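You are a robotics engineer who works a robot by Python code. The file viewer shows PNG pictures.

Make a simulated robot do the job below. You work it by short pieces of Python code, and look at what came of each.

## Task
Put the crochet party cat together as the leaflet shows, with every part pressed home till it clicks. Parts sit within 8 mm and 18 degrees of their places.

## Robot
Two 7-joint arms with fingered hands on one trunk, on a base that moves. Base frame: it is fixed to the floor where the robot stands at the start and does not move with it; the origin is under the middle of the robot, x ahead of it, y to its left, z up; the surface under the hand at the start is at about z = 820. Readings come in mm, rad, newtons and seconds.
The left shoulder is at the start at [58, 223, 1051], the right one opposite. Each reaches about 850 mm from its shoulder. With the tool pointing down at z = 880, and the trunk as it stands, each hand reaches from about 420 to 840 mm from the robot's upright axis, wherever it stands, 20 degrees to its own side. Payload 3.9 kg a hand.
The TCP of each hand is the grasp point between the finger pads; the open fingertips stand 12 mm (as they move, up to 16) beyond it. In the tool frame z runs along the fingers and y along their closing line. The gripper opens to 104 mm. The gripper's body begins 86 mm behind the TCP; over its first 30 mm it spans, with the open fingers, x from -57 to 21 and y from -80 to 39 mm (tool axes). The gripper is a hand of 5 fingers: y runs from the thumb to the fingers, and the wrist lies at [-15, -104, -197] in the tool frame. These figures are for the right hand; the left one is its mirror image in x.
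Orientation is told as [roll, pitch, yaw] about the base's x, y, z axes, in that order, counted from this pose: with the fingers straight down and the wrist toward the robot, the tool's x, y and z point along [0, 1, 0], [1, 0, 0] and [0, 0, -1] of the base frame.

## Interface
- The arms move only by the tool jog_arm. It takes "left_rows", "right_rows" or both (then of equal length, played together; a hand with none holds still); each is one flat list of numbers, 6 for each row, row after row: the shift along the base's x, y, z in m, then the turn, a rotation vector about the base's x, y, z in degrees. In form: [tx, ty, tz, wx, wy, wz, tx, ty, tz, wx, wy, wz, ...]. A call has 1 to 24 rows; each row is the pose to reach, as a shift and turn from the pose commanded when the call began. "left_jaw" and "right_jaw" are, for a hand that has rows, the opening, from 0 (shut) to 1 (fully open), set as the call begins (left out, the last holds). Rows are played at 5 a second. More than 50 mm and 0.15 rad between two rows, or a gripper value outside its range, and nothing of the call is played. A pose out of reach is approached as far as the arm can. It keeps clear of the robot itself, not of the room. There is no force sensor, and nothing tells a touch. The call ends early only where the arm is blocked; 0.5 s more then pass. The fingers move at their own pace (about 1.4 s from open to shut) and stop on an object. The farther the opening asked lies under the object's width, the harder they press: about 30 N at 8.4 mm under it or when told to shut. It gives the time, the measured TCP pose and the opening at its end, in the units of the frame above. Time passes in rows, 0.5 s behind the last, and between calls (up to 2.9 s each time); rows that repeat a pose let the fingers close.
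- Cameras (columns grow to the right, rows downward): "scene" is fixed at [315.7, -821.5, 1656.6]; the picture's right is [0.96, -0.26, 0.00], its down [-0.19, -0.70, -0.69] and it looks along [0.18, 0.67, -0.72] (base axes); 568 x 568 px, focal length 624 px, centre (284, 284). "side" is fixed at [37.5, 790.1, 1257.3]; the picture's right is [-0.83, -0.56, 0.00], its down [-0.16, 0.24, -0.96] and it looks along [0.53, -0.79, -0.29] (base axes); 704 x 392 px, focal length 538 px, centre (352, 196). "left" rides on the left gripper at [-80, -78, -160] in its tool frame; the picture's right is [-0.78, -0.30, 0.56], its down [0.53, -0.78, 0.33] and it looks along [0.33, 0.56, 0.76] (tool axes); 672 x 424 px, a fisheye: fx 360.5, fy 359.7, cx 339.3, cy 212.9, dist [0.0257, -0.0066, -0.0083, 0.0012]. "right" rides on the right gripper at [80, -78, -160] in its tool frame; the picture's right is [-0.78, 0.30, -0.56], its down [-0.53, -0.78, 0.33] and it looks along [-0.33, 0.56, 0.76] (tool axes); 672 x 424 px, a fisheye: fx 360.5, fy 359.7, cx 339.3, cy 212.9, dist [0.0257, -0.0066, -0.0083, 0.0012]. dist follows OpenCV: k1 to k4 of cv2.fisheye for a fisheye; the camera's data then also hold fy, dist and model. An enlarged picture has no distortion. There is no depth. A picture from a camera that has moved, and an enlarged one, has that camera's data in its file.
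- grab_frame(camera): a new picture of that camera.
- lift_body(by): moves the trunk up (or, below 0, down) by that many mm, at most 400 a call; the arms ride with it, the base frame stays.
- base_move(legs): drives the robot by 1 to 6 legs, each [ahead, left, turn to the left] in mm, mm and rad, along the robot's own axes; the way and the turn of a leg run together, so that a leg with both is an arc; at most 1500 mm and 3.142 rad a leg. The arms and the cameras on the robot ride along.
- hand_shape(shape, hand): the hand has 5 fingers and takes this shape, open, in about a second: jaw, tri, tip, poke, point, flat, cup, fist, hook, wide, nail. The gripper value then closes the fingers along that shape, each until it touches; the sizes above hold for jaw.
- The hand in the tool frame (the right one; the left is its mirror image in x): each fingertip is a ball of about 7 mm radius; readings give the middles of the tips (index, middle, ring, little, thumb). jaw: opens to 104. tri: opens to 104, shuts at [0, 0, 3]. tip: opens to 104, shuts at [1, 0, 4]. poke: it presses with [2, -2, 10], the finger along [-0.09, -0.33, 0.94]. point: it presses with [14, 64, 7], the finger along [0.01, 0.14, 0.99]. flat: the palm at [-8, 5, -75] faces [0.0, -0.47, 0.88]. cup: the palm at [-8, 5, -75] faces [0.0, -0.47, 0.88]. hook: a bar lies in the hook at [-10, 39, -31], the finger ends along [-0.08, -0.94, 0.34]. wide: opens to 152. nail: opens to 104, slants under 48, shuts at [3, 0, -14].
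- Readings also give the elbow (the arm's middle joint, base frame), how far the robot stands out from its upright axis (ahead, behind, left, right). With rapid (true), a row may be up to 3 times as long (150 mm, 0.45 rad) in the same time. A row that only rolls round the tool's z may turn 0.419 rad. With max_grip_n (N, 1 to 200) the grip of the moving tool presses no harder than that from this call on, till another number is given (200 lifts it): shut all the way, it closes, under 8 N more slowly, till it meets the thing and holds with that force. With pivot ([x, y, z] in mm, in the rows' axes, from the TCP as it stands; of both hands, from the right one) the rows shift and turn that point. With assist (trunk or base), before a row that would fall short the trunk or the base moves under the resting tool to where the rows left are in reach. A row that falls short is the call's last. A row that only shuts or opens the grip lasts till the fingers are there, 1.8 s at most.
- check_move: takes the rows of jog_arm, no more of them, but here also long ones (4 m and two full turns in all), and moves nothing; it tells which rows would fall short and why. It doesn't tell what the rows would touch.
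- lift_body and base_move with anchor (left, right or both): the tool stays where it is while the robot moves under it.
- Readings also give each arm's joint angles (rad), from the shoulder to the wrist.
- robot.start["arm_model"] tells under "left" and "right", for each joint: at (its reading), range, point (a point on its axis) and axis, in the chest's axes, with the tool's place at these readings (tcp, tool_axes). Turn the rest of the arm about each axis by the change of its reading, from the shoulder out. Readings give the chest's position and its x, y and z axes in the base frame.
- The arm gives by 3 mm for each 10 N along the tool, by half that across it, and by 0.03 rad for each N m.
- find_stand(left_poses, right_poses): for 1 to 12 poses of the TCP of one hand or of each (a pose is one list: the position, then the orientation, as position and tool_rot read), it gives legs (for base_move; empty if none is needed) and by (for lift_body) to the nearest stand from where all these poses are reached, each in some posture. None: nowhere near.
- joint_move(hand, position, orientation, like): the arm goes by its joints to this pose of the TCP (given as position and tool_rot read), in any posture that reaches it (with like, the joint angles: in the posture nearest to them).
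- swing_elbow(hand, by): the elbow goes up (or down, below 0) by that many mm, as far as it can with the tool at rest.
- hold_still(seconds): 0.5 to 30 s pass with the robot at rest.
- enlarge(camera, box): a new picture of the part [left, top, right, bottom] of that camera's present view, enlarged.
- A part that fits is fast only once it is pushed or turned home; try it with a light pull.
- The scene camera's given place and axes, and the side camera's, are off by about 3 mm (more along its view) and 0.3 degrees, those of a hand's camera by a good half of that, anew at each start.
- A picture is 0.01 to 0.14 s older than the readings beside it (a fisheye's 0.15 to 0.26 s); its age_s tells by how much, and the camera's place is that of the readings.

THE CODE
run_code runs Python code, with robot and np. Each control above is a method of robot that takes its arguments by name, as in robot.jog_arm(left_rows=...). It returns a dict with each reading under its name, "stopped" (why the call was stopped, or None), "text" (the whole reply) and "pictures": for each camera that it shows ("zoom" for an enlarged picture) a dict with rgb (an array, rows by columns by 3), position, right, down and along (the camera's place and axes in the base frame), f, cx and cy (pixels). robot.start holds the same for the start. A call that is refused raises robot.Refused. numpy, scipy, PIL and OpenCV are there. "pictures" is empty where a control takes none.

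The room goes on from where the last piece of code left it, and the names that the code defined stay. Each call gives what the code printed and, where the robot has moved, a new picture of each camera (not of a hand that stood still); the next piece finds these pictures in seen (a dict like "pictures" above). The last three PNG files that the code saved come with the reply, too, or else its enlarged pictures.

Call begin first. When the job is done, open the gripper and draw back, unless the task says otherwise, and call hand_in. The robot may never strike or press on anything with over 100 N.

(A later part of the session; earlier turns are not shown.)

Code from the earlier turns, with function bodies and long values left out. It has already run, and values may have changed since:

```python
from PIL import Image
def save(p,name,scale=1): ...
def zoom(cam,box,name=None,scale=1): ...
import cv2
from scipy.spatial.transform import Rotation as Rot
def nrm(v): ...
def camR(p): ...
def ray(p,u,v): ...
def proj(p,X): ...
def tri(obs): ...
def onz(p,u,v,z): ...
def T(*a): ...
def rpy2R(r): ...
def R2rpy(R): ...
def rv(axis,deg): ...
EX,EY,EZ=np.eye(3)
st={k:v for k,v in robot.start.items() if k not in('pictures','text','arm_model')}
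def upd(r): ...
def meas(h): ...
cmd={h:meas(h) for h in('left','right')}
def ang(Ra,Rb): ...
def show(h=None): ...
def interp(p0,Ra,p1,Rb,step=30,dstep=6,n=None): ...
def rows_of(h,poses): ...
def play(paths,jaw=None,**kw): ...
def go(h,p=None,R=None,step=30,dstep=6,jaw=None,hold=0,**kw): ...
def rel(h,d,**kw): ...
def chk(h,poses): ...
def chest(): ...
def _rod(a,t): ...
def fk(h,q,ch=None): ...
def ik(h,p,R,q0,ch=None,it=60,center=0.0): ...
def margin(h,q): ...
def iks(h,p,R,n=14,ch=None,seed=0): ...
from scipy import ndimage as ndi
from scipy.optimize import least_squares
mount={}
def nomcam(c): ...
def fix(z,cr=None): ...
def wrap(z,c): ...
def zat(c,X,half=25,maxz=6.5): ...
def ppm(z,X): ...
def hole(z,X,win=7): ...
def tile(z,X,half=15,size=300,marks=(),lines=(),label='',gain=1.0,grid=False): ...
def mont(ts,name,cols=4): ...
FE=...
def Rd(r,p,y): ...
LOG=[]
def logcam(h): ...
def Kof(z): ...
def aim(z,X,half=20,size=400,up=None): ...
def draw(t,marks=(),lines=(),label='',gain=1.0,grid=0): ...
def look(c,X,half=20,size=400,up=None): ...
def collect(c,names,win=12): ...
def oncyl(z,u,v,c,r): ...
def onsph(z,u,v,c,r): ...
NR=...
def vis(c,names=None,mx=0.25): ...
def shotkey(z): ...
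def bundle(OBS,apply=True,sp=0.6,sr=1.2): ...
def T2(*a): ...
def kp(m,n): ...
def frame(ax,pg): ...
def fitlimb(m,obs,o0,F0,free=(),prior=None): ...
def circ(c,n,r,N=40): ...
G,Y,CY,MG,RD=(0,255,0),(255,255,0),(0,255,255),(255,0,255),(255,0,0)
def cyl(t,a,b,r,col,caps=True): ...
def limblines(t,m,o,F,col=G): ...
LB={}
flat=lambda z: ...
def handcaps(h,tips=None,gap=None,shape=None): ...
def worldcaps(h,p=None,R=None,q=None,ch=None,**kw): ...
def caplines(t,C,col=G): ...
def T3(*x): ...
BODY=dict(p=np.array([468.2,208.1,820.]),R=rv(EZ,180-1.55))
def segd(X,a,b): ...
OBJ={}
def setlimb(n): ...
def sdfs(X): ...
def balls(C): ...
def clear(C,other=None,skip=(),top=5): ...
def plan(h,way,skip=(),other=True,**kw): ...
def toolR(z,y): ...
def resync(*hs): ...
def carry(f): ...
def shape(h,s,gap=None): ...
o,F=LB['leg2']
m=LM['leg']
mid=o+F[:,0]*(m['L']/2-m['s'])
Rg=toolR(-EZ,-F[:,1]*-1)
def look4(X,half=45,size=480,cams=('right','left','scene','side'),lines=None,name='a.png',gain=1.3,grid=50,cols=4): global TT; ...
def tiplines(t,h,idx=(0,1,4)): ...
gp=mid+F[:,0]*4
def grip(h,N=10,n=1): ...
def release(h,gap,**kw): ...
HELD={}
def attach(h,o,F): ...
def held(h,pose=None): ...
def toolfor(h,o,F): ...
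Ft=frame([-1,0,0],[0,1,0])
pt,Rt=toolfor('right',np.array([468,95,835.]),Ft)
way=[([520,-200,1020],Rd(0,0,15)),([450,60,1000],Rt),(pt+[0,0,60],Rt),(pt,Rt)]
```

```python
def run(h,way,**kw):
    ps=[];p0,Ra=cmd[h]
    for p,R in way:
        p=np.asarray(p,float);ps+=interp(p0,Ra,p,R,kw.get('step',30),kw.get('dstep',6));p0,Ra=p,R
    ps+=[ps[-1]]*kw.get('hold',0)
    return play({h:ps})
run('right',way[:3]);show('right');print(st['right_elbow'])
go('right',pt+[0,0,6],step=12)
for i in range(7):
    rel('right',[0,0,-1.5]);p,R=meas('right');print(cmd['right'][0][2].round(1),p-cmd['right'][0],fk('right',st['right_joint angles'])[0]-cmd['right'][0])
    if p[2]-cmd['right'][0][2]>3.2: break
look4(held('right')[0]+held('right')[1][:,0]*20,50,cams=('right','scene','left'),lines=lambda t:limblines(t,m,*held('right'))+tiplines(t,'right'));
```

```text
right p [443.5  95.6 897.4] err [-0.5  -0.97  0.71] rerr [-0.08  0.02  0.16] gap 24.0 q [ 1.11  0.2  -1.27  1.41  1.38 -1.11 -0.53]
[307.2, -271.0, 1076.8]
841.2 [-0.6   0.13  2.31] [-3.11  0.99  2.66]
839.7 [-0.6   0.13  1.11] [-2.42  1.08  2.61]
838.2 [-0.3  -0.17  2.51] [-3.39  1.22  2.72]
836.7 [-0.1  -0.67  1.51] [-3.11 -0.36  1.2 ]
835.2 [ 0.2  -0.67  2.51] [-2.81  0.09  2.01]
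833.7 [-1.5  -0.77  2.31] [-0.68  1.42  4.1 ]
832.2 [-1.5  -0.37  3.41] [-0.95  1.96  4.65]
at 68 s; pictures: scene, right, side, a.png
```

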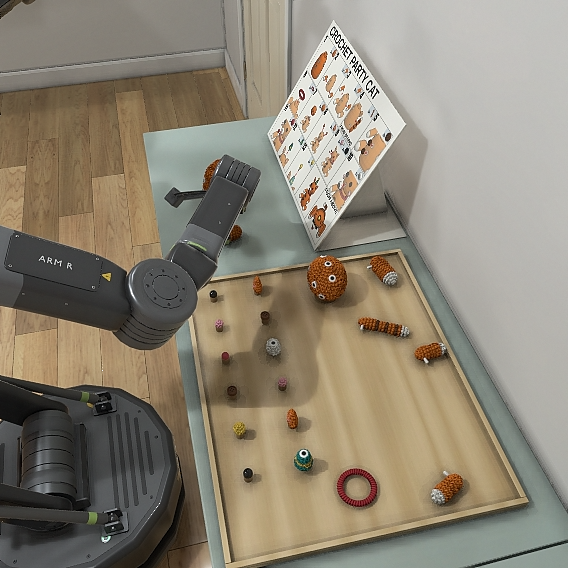

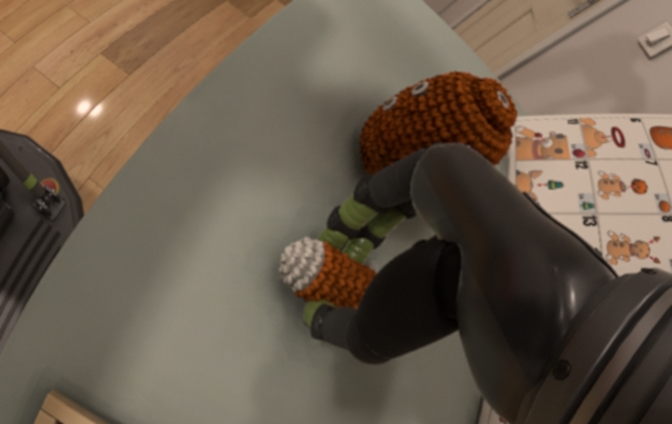

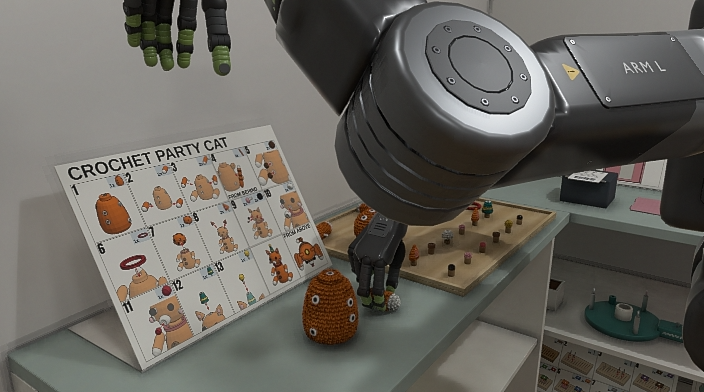

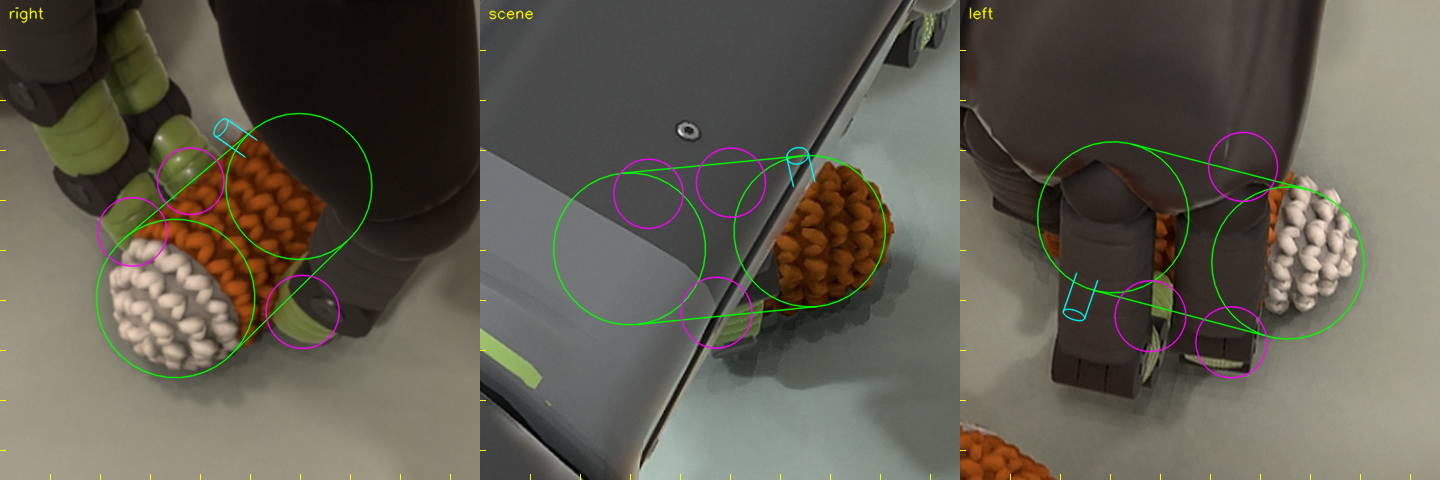

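```python
print(st['right_fingertips'])
rel('right',[0,0,2.2]);o,F=held('right');release('right',44);print(o,F[:,0],F[:,1])
rel('right',[0,0,70],step=15)
Rr=Rd(30,0,0);go('right',[440,60,930],Rr,hold=1);show('right');print(st['right_elbow'])
look4(o+F[:,0]*20,50,lines=lambda t:limblines(t,m,o,F));
```

```text
[[8.4, 18.1, 4.1], [-9.1, 17.6, 2.9], [-25.2, -3.8, -64.9], [-37.0, -5.1, -70.1], [-0.3, -21.7, 3.7]]
[466.01  95.05 833.47] [-1. -0. -0.] [-0.  1.  0.]
right p [439.5  59.3 931.6] err [-0.5 -0.7  1.6] rerr [ 0.08 -0.17  0.11] gap 44.5 q [ 0.71  0.33 -1.    1.97  0.37 -1.31  1.36]
[225.0, -314.5, 985.8]
at 75 s; pictures: scene, right, side, a.png
```

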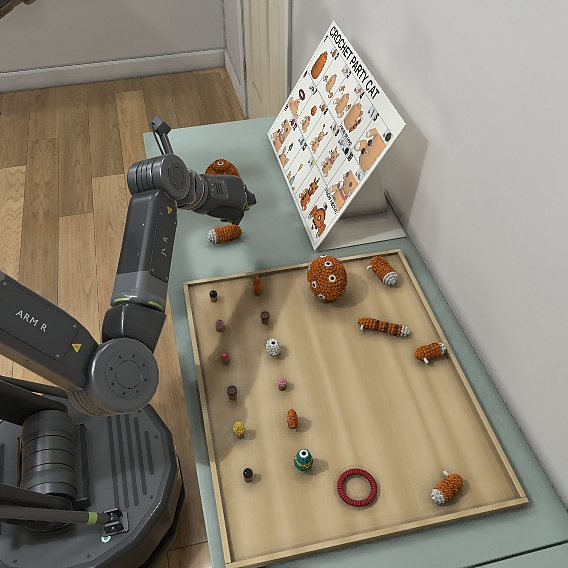

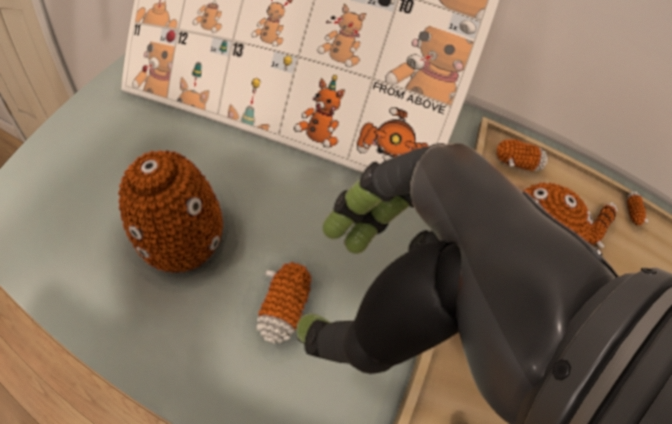

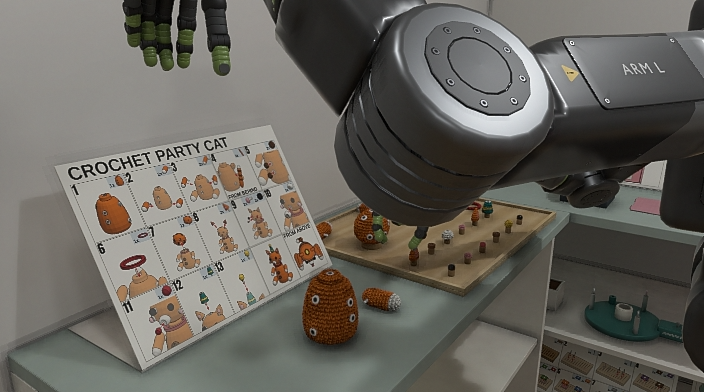

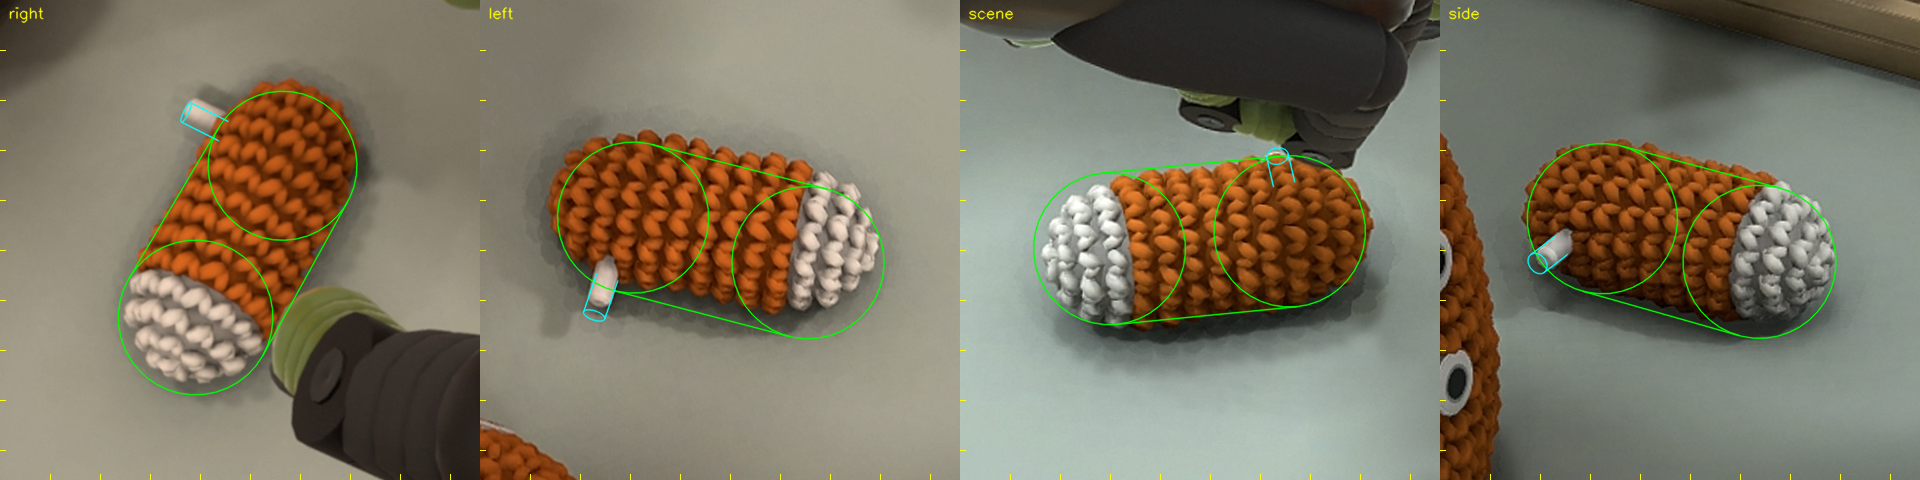

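```python
a,b,c,d=TT['right'],TT['left'],TT['scene'],TT['side']
o,F=fitlimb(m,[(a,'tip',190,109),(d,'tip',1540,259),(b,'tip',598,300),(a,'A',283,158),(a,'B',196,311),(b,'A',629,206),(b,'B',803,246),(c,'A',1295,233),(c,'B',1117,252),(d,'A',1598,214),(d,'B',1758,254)],o,F)
LB['leg2']=(o,F);setlimb('leg2')
r=upd(robot.swing_elbow(hand='right',by=90));print(st['right_elbow']);show('right')
release('right',86)
mid=o+F[:,0]*(m['L']/2-m['s'])
Rg=toolR(rv(-F[:,0],30)@-EZ,-F[:,0]);print(np.degrees(R2rpy(Rg)))
gp=mid-3.5*Rg[:,2]+[0,0,0.3]
way=[(gp-45*Rg[:,2],Rg),(gp,Rg)];plan('right',way,gap=86,shape='tri');
```

```text
o [466.89  93.9  834.41] ax [-1.   -0.02  0.01] pg [-0.02  1.    0.02] maxres 1.46 {}
[278.3, -354.9, 1076.7]
right p [440.3  59.7 930.7] err [ 0.3 -0.3  0.7] rerr [-0.15 -0.06  0.06] gap 44.5 q [ 1.09  0.46 -1.44  1.97  0.48 -1.14  1.75]
[30.    0.04  1.1 ]
right [447.35  69.21 876.83] ik True mg 0.60 [(31.6, 'leg2', 't4'), (41.6, 'table', 't1'), (59.5, 'rim', 'f3'), (65.9, 'ear1', 'palm')]
right [446.88  91.71 837.86] ik True mg 0.74 [(2.6, 'table', 't1'), (7.6, 'leg2', 't4'), (49.3, 'rim', 'palm'), (56.7, 'tray', 'f3')]
every row is in reach
at 77 s; pictures: scene, right, side
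```

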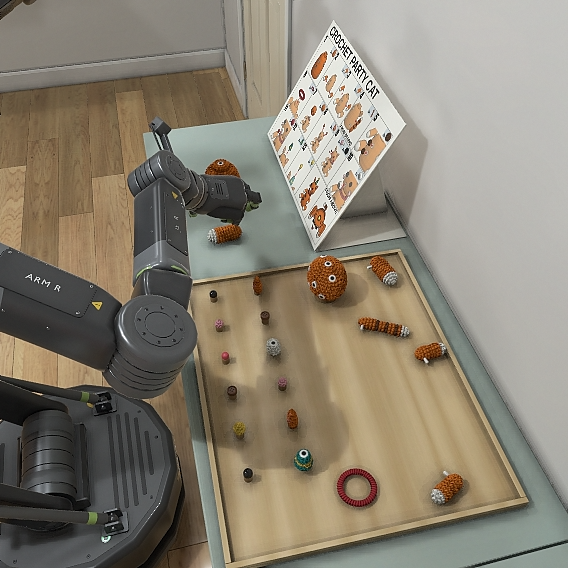

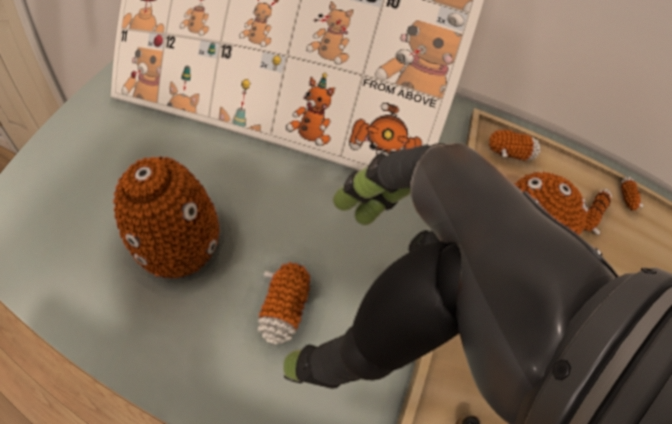

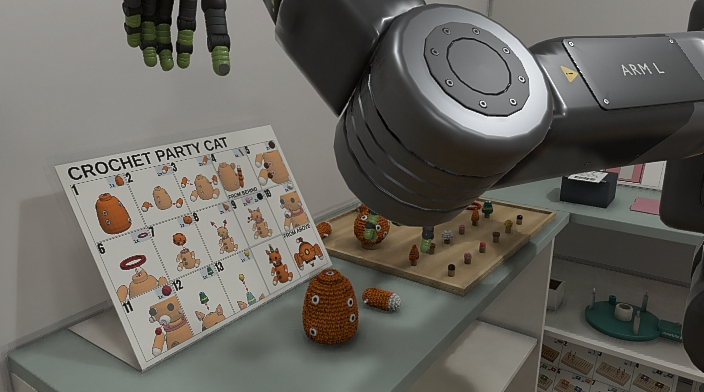

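```python
show('right');print(st['text'])
r=upd(robot.hold_still(seconds=0.5));show('right');print(np.degrees(R2rpy(cmd['right'][1])))
```

```text
right p [440.1  60.  930.8] err [0.1 0.  0.8] rerr [-0.15 -0.06  0.06] gap 84.9 q [ 1.09  0.46 -1.44  1.97  0.48 -1.15  1.75]
clock: 77.5
left_position: [468.5, 422.6, 1230.3]
left_tool_rot: [-0.003, -0.005, -0.348]
left_finger_gap: 103.4
left_shape: jaw
left_fingertips: [[-6.3, 57.4, 2.9], [10.6, 58.9, 3.9], [27.9, 59.9, -0.1], [42.9, 57.4, -18.7], [-0.1, -59.6, 2.2]]
left_joint angles: [1.428, 1.127, -0.616, 1.522, 1.456, -1.726, -0.037]
left_elbow: [164.2, 514.7, 1211.8]
right_position: [440.1, 60.0, 930.8]
right_tool_rot: [0.521, -0.001, 0.001]
right_finger_gap: 84.9
right_shape: tri
right_fingertips: [[8.9, 49.9, 4.7], [-8.1, 49.6, 4.0], [-25.2, -7.2, -55.6], [-36.6, -8.9, -61.8], [0.4, -50.9, 3.0]]
right_joint angles: [1.087, 0.463, -1.435, 1.965, 0.476, -1.145, 1.747]
right_elbow: [278.3, -354.9, 1076.7]
right joints allow a turn about the tool's z of: [1.92, -6.283]
trunk travel left (down, up): [-335.0, 57.0]
robot x, y, heading: [-0.3, 1.6, -0.0]
stands out: [547.0, 345.0, 586.0, 413.0]
chest position: [-25.2, 1.4, 1221.6]
chest axes: [[0.9999, 0.0, -0.0142], [0.0, 1.0, -0.0016], [0.0142, 0.0016, 0.9999]]
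right p [440.1  60.1 930.8] err [0.1 0.1 0.8] rerr [-0.15 -0.06  0.06] gap 84.9 q [ 1.09  0.46 -1.44  1.97  0.48 -1.15  1.75]
[30.  0.  0.]
at 78 s; pictures: scene, side
```

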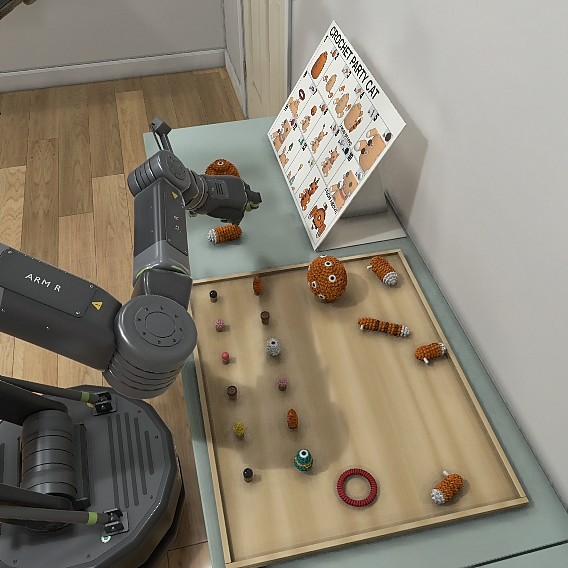

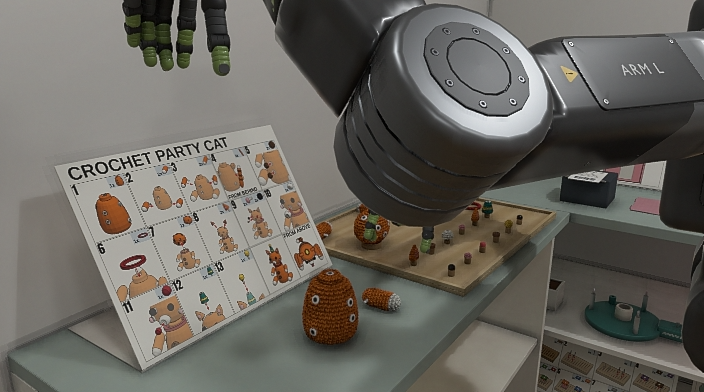

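```python
def settle(s=0.6): upd(robot.hold_still(seconds=s))
run('right',way[:1],step=20);go('right',*way[1],step=8);settle();show('right');print(st['right_elbow'])
look4(mid,55,lines=lambda t:limblines(t,m,o,F)+tiplines(t,'right'));
```

```text
right p [445.5  91.2 839.4] err [-1.38 -0.51  1.54] rerr [-0.21  0.07  0.22] gap 84.9 q [ 0.94  0.35 -1.5   1.72  0.3  -0.98  1.75]
[268.0, -314.6, 1032.8]
at 81 s; pictures: scene, right, side, a.png
```

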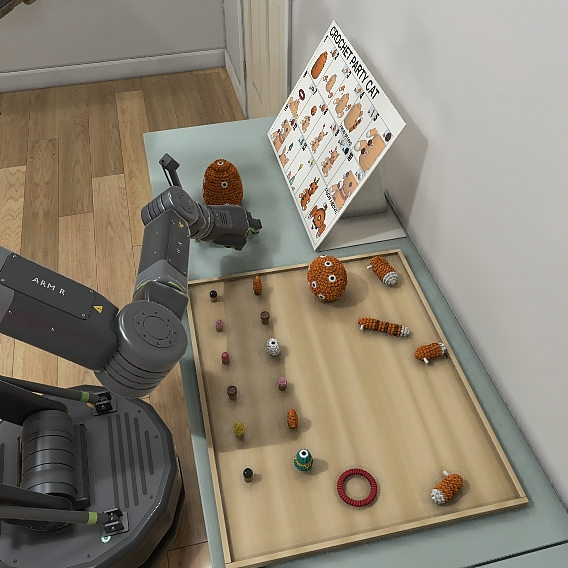

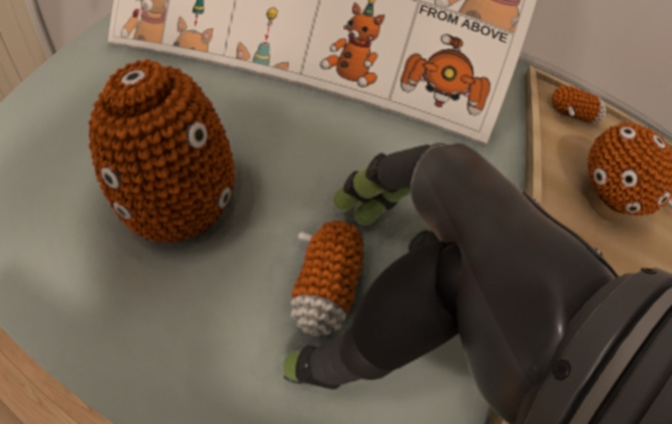

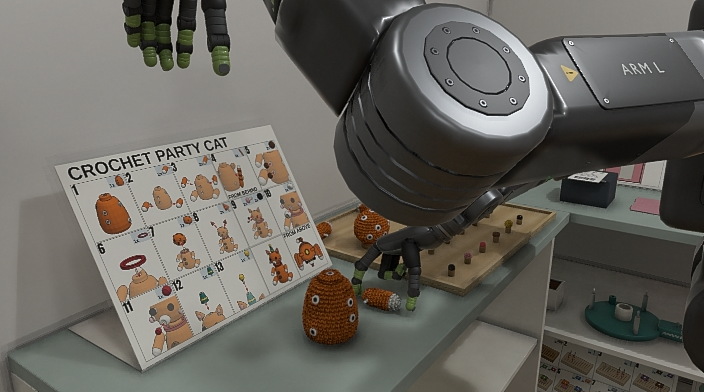

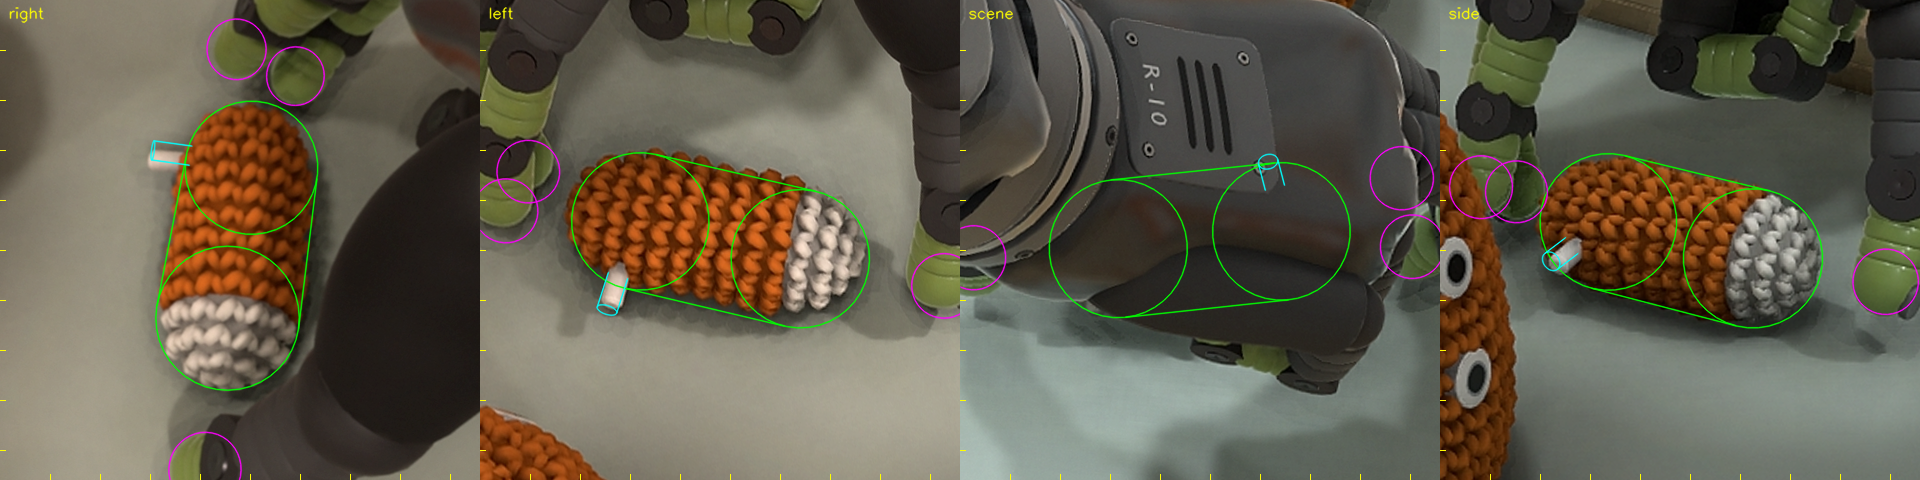

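```python
cmd['right']=(cmd['right'][0]+[-0.9,0.1,1.3],cmd['right'][1])
go('right',gp+[-1,0,0.2]);grip('right',25);attach('right',o,F)
rel('right',[0,0,25],step=8);settle();show('right');del OBJ['leg2']
look4(held('right')[0]+held('right')[1][:,0]*15,50,lines=lambda t:limblines(t,m,*held('right'))+tiplines(t,'right'));
```

```text
right gap 56.1 [[10.3, 39.3, 3.8], [-7.7, 37.4, 2.6], [-25.2, -6.7, -62.8], [-36.1, -6.8, -68.3], [-1.3, -37.6, 3.3]]
right p [447.2  91.9 863.8] err [1.32 0.19 0.74] rerr [-0.2  -0.05  0.05] gap 56.1 q [ 0.99  0.36 -1.49  1.77  0.35 -1.02  1.75]
at 86 s; pictures: scene, right, side, a.png
```

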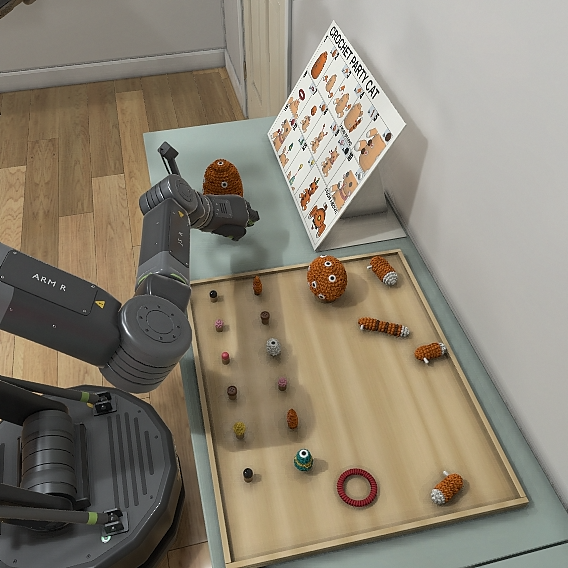

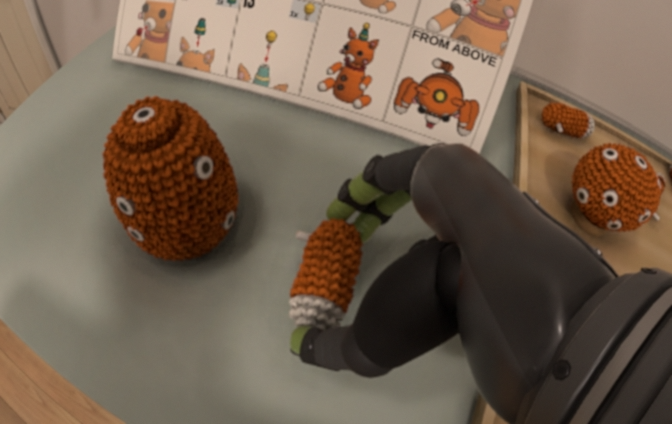

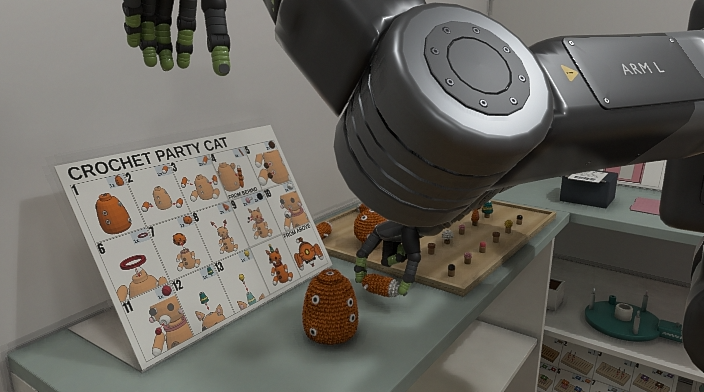

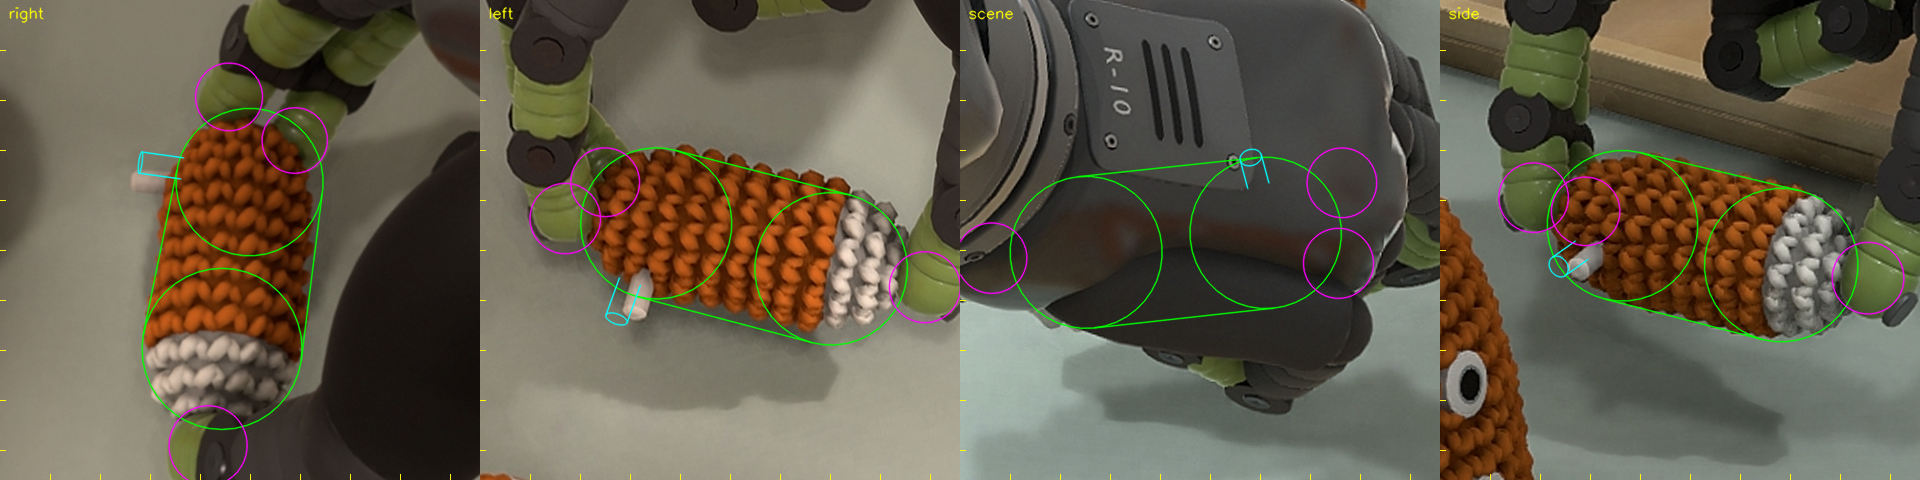

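```python
MT={'right':np.array([80,-78,-160.]),'left':np.array([-80,-78,-160.])}
MR={h:Rot.from_matrix([L[2][1].T@L[3][1] for L in LOG if L[0]==h]).mean().as_matrix() for h in MT}
print([np.degrees(np.std([Rot.from_matrix(MR[h].T@L[2][1].T@L[3][1]).as_rotvec() for L in LOG if L[0]==h],0)) for h in MT])
for h in MT: mount[h]=(MT[h],MR[h])
TOOL={}
def wrap(z,c):
    z=dict(z);z['cam']=c;z['N0']=camR(z);z['M']=z['N0'];z['p0']=np.array(z['position'],float)
    if c in MT and c in TOOL and np.linalg.norm(TOOL[c][2]-meas(c)[0])<0.45 and ang(TOOL[c][3],meas(c)[1])<0.1:
        p,R=TOOL[c][:2];M=R@MR[c];z['N0']=M;z['M']=M;z['p0']=p+R@MT[c]
    return fix(z)
def tool(h):
    if h in TOOL and np.linalg.norm(TOOL[h][2]-meas(h)[0])<0.45 and ang(TOOL[h][3],meas(h)[1])<0.1: return TOOL[h][:2]
    return refine(h,[])
def refine(h,names=None,win=5,verbose=True):
    TOOL.pop(h,None)
    z=robot.grab_frame(camera=h)['pictures'][h];pm,Rm=meas(h)
    Rc=camR(z)@MR[h].T;R=Rot.from_matrix([Rc,Rm]).mean().as_matrix();pc=np.array(z['position'])-R@MT[h]
    p=0.6*pc+0.4*pm;TOOL[h]=(p,R,pm,Rm)
    if names is None: names=vis(h,mx=0.3)
    ob=[]
    for n in names:
        t=look(h,FE[n],16,200)
        if t is None: continue
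        hh=hole(t,FE[n],win)
        if hh is not None:
            o,d=ray(t,hh[0],hh[1]);ob.append((n,R.T@(o-p),R.T@d))
    if ob:
        def res(x,raw=False):
            RR=Rot.from_rotvec(x[3:]/1000).as_matrix()@R;r=[]
            for n,o,d in ob: r+=list(np.cross(RR.T@(FE[n]-p-x[:3])-o,d))
            return np.array(r) if raw else np.r_[np.array(r)/0.15,x/np.array([.6,.6,.6,1.5,1.5,1.5])]
        s=least_squares(res,np.zeros(6),loss='soft_l1',f_scale=2);x=s.x
        if verbose: print('refine',h,[o[0] for o in ob],'dx',x,'res',np.linalg.norm(res(x,True).reshape(-1,3),axis=1))
        TOOL[h]=(p+x[:3],Rot.from_rotvec(x[3:]/1000).as_matrix()@R,pm,Rm)
    return TOOL[h][:2]
def attach(h,o,F):
    p,R=tool(h);HELD[h]=(R.T@(o-p),R.T@F)
def held(h,pose=None):
    p,R=pose or tool(h);return p+R@HELD[h][0],R@HELD[h][1]
FE['legR']=2*np.array([468.15,208.05,844.])-FE['legL']
p,R=refine('right');print(p-cmd['right'][0]);refine('left')
o,F=held('right')
look4(o+F[:,1]*14+F[:,0]*3,22,560,cams=('right','left','side'));
```

```text
[array([0.09, 0.05, 0.07]), array([0.04, 0.11, 0.06])]
refine right ['neck', 'headtop', 'armL', 'legL', 'hearR', 'heyeR', 'hchkR', 'hmuz'] dx [-0.27 -1.64  1.07 -1.02 -0.95  0.48] res [0.13 0.04 0.01 0.14 0.01 0.07 0.09 0.15]
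[ 1.44 -1.9   0.82]
refine left ['neck', 'headtop', 'armR', 'hearR', 'heyeR', 'hchkR'] dx [ 0.26  1.42  0.17  0.56 -0.77 -2.67] res [0.06 0.02 0.08 0.06 0.03 0.03]
at 86 s; pictures: a.png
```

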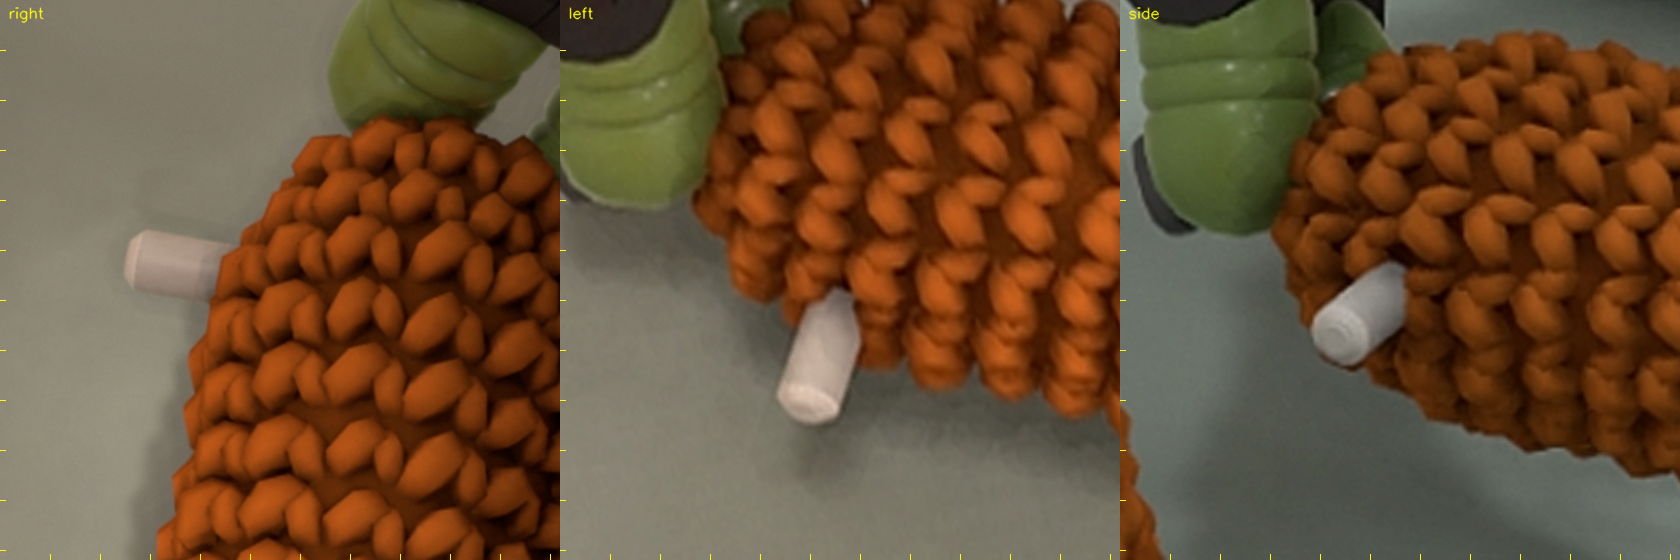

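```python
def uv(t,u,v): return u%t['rgb'].shape[1],v%t['rgb'].shape[0]
def plane(t,a,b): return nrm(np.cross(ray(t,*uv(t,*a))[1],ray(t,*uv(t,*b))[1]))
def linedir(obs,d0):
    N=np.array([plane(*x) for x in obs]);w,Vv=np.linalg.eigh(N.T@N);d=Vv[:,0]*np.sign(Vv[:,0]@d0)
    print('dir',d,'res deg',np.degrees(N@d));return d
a,b,d=TT['right'],TT['left'],TT['side']
tip=T2((a,130,258),(b,808,406),(d,1339,338));print(tip,o+F[:,1]*24)
pg=linedir([(a,(220,271),(130,258)),(b,(833,320),(808,405)),(d,(1385,298),(1339,337))],F[:,1])
def ellfit(t,X,n0,r=3.0):
    """normal of a socket from the outline of its dark disc"""
    hh=hole(t,X,3)
    if hh is None: return None
    s=ppm(t,X);g=cv2.GaussianBlur(t['rgb'].min(2).astype(np.float32),(0,0),0.8);pts=[]
    for th in np.linspace(0,2*np.pi,48,endpoint=False):
        rr=np.arange(0,6.5*s,0.25);pr=ndi.map_coordinates(g,[hh[1]-.5+rr*np.sin(th),hh[0]-.5+rr*np.cos(th)],order=1)
        th_=pr[0]+0.72*(pr.max()-pr[0]);i=np.argmax(pr>th_);pts.append((hh[0]+rr[i]*np.cos(th),hh[1]+rr[i]*np.sin(th)))
    return [ray(t,*p) for p in pts]
def fitnormal(name,cams=('right','left','scene','side')):
    X=FE[name];RS=[]
    for c in cams:
        if name not in vis(c,[name],0.3): continue
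        t=look(c,X,12,300);e=None if t is None else ellfit(t,X,NR[name])
        if e: RS.append(e)
    if not RS: return None
    n0=nrm(NR[name]);e1=nrm(np.cross(n0,[0.1,0.2,1]));e2=np.cross(n0,e1)
    def res(x):
        n=nrm(n0+x[0]*e1+x[1]*e2);r=[]
        for i,e in enumerate(RS):
            P=np.array([o+d*((X-o)@n)/(d@n) for o,d in e]);c=P.mean(0)+x[3+2*i]*np.cross(n,e2)+x[4+2*i]*np.cross(n,e1);r+=list(np.linalg.norm(P-c,axis=1)-x[2])
        return np.array(r)
    s=least_squares(res,np.r_[0,0,3.3,np.zeros(2*len(RS))],loss='soft_l1',f_scale=0.1);n=nrm(n0+s.x[0]*e1+s.x[1]*e2)
    print(name,len(RS),'n',n,'elev %.1f az %.1f'%(np.degrees(np.arcsin(n[2])),np.degrees(np.arctan2(n[1],n[0]))),'r %.2f rms %.2f'%(s.x[2],np.sqrt((s.fun**2).mean())));return n
NF={n:fitnormal(n) for n in FE if n not in('muz','hat')}
Image.new('RGB',(8,8)).save('a.png')
```

```text
[464.87 117.99 860.53] [469.35 116.34 860.27]
dir [-0.11  0.99  0.03] res deg [ 0.64 -0.27 -0.4 ]
neck 4 n [0.01 0.01 1.  ] elev 89.2 az 59.7 r 3.54 rms 0.07
btnU 1 n [-0.98  0.02  0.22] elev 12.6 az 178.7 r 3.58 rms 0.07
headtop 3 n [ 0.01 -0.    1.  ] elev 89.5 az -8.6 r 3.56 rms 0.06
armL 2 n [-0.03 -0.92  0.39] elev 22.7 az -92.0 r 3.61 rms 0.08
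legL 1 n [-0.04 -1.    0.02] elev 0.9 az -92.1 r 3.50 rms 0.09
armR 2 n [-0.    0.94  0.33] elev 19.5 az 90.0 r 3.59 rms 0.08
legR 1 n [-0.    0.99  0.17] elev 9.7 az 90.0 r 3.32 rms 0.33
btnD 1 n [-0.99  0.01  0.1 ] elev 6.0 az 179.2 r 3.61 rms 0.08
hearL 1 n [ 0.02 -0.5   0.86] elev 59.8 az -87.8 r 3.65 rms 0.05
heyeL 1 n [-0.93 -0.34  0.15] elev 8.5 az -159.6 r 3.57 rms 0.08
hchkL 1 n [-0.73 -0.68 -0.11] elev -6.2 az -136.9 r 3.67 rms 0.33
hearR 3 n [0.05 0.51 0.86] elev 59.3 az 84.5 r 3.56 rms 0.06
heyeR 2 n [-0.88  0.46  0.13] elev 7.7 az 152.4 r 3.48 rms 0.10
hchkR 2 n [-0.59  0.8  -0.11] elev -6.3 az 126.6 r 3.44 rms 0.21
hmuz 1 n [-0.99  0.04 -0.14] elev -7.9 az 177.8 r 3.53 rms 0.10
at 86 s; pictures: a.png
```

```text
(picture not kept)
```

```python
F=frame(np.cross(pg,np.cross(F[:,0],pg)),pg);attach('right',tip-24*pg,F);print(HELD['right'])
def el(e,az): e,az=np.radians([e,az]);return np.array([np.cos(e)*np.cos(az),np.cos(e)*np.sin(az),np.sin(e)])
A_=lambda *a:np.array(a,float)
BF={'neck':(A_(0,0,100.9),EZ),'armL':(A_(0,35.45,72.9),el(21,90)),'armR':(A_(0,-35.45,72.9),el(21,-90)),'legL':(A_(0,42.9,24),el(0,90)),'legR':(A_(0,-42.9,24),el(0,-90)),'btnU':(A_(37.5,0,64.6),el(12.5,0)),'btnD':(A_(41.6,0,40.6),el(6,0))}
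for n in BF: print(n,(FE[n]-BODY['p'])@BODY['R']-BF[n][0])
STATIC=[n for n in FE if n not in BF];USED=set()
def bw(n): return BODY['p']+BODY['R']@BF[n][0],BODY['R']@BF[n][1]
def sense(cams=('right','left','scene','side'),win=5,upright=0.3,name=None,verbose=True,skip=()):
    for n in BF: FE[n],NR[n]=bw(n)
    ob=[];ts=[];hs=[c for c in cams if c in MT]
    for c in cams:
        if c in MT: refine(c,[])
        for n in vis(c,[n for n in list(BF)+(STATIC if c in MT else []) if n not in USED and n not in skip],0.25):
            t=look(c,FE[n],win+10,200)
            if t is None: continue
            hh=hole(t,FE[n],win)
            if n in BF: ts.append(draw(t,marks=[] if hh is None else [(hh[:2],G)],label=c+' '+n))
            if hh is None: continue
            o,d=ray(t,hh[0],hh[1])
            if c in MT: p,R=TOOL[c][:2];o,d=R.T@(o-p),R.T@d
            ob.append((c,n,o,d))
    B0=dict(BODY)
    def un(x):
        P={h:(TOOL[h][0]+x[6+6*i:9+6*i],Rot.from_rotvec(x[9+6*i:12+6*i]/1000).as_matrix()@TOOL[h][1]) for i,h in enumerate(hs)}
        return B0['p']+x[:3],Rot.from_rotvec(x[3:6]/57.3).as_matrix()@B0['R'],P
    def res(x,raw=False):
        bp,bR,P=un(x);r=[]
        for c,n,o,d in ob:
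            X=bp+bR@BF[n][0] if n in BF else FE[n]
            if c in P: X=P[c][1].T@(X-P[c][0])
            r+=list(np.cross(X-o,d))
        if raw: return np.linalg.norm(np.reshape(r,(-1,3)),axis=1)
        pr=list(x[:6]/20)
        if upright: pr+=[(bp[2]-820)/upright,bR[0,2]*57.3/upright,bR[1,2]*57.3/upright]
        return np.r_[np.array(r)/0.15,pr,x[6:]/np.tile([.9,.9,.9,1.5,1.5,1.5],len(hs))]
    s=least_squares(res,np.zeros(6+6*len(hs)),loss='soft_l1',f_scale=2);bp,bR,P=un(s.x);e=res(s.x,True)
    BODY.update(p=bp,R=bR)
    for h in hs: TOOL[h]=(*P[h],*TOOL[h][2:])
    for n in BF: FE[n],NR[n]=bw(n)
    if verbose:
        print('seen',' '.join('%s:%s%s'%(c,n,'' if r<0.35 else '(%.1f)'%r) for (c,n,_,_),r in zip(ob,e) if n in BF or r>0.35),'+%d static'%sum(o[1] not in BF for o in ob))
        print('body',bp,'rpy',Rot.from_matrix(bR).as_euler('xyz',degrees=True),'moved',s.x[:6],{h:(P[h][0]-cmd[h][0]).round(2).tolist() for h in hs})
    if name and ts: mont(ts,name,8)
    else: Image.new('RGB',(8,8)).save('z.png')
sense()
def seat(n,ax,gap=0,T=0):
    """limb frame with the peg tip at `gap` mm outside the socket's mouth"""
    s,nn=bw(n);F=frame(ax,-nn) if abs(np.dot(ax,nn))<1e-6 else frame(ax-np.dot(ax,nn)*nn,-nn);return s+nn*(gap+T),F
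LEGAX=el(-8,0)
ot,Ft=seat('legL',BODY['R']@LEGAX,-9,24);pI,RI=toolfor('right',ot,Ft);print(pI,np.degrees(R2rpy(RI)))
Cr=worldcaps('right',pI,RI,ik('right',pI,RI,st['right_joint angles'])[0]);print(clear(Cr))
Rl=Rd(-50,0,0);pl=BODY['p']+[0,0,44]-3*Rl[:,2]
wayL=[(pl-150*Rl[:,2],Rl),(pl-70*Rl[:,2],Rl),(pl,Rl)]
ql=plan('left',wayL,other=Cr);print(ql,fk('left',ql)[2][3])
```

```text
(array([ 1.4 , 20.39,  5.47]), array([[-0.08,  0.88, -0.47],
       [-1.  , -0.09, -0.  ],
       [-0.05,  0.47,  0.88]]))
neck [-0.01 -0.06  0.04]
armL [0.05 0.11 0.12]
armR [ 0.05  0.1  -0.17]
legL [ 0.03 -0.06 -0.  ]
legR [0.07 0.16 0.  ]
btnU [-0.03  0.06  0.03]
btnD [-0.02  0.12 -0.02]
seen right:neck right:armL right:legL right:btnU right:btnD left:neck left:armR left:btnU scene:neck scene:armL side:neck side:armR side:legR side:btnU side:btnD +10 static
body [467.92 208.2  819.99] rpy [  0.    -0.14 178.62] moved [-0.28  0.1  -0.01  0.    0.14  0.17] {'right': [1.21, -1.95, 1.03], 'left': [0.73, 1.48, 1.23]}
[445.5  148.95 845.21] [28.84 -8.04 -6.84]
[(7.3, 'body', 't0'), (9.8, 'table', 't4'), (98.0, 'rim', 'palm'), (104.0, 'tray', 'palm'), (116.3, 'leaflet', 'f1')]
left [467.92 325.4  962.33] ik True mg 0.36 [(106.9, 'body', 't0'), (113.5, 'table', 't2'), (125.5, 'leaflet', 't2'), (160.4, 'OTHER', 't4')]
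left [467.92 264.12 910.91] ik True mg 0.78 [(39.2, 'body', 't0'), (62.1, 'table', 't2'), (98.5, 'leaflet', 't2'), (108.5, 'OTHER', 't4')]
left [467.92 210.5  865.91] ik True mg 0.81 [(9.7, 'body', 'th'), (17.1, 'table', 't2'), (44.2, 'OTHER', 't4'), (79.1, 'leaflet', 't2')]
every row is in reach
[ 0.46  1.04 -0.85  1.69  1.69 -0.39  0.34] [ 102.18  501.09 1063.14]
at 86 s; pictures: scene, side, z.png
```

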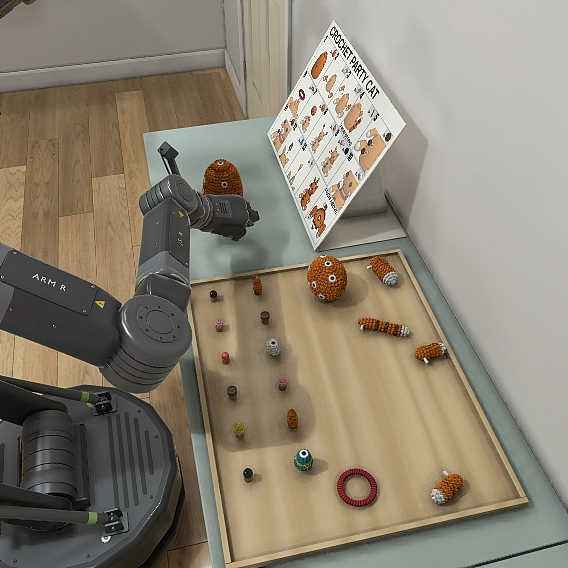

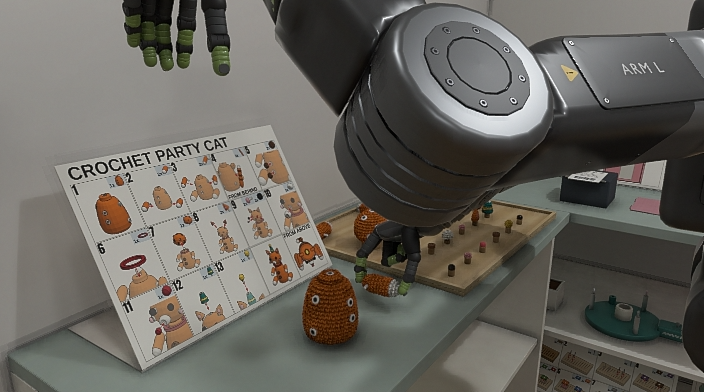

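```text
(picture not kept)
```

```python
run('left',wayL[:2],step=35);print(st['left_elbow'])
go('left',*wayL[2],step=12);settle();show('left');print(st['left_elbow'])
sense(name='a.png')
```

```text
[84.3, 518.8, 1096.6]
left p [468.5 209.  866.7] err [ 0.58 -1.5   0.79] rerr [ 0.15  0.29 -0.17] gap 103.4 q [ 0.49  1.05 -0.89  1.69  1.72 -0.38  0.34]
[107.4, 498.3, 1070.3]
seen right:neck right:armL right:legL right:btnU right:btnD left:neck left:btnU scene:neck scene:armL +10 static
body [468.1  208.36 820.03] rpy [ -0.1   -0.03 178.58] moved [ 0.19  0.16  0.05  0.1  -0.11 -0.04] {'right': [1.02, -1.68, 1.11], 'left': [0.12, -1.33, -0.08]}
at 91 s; pictures: scene, left, side, a.png
```

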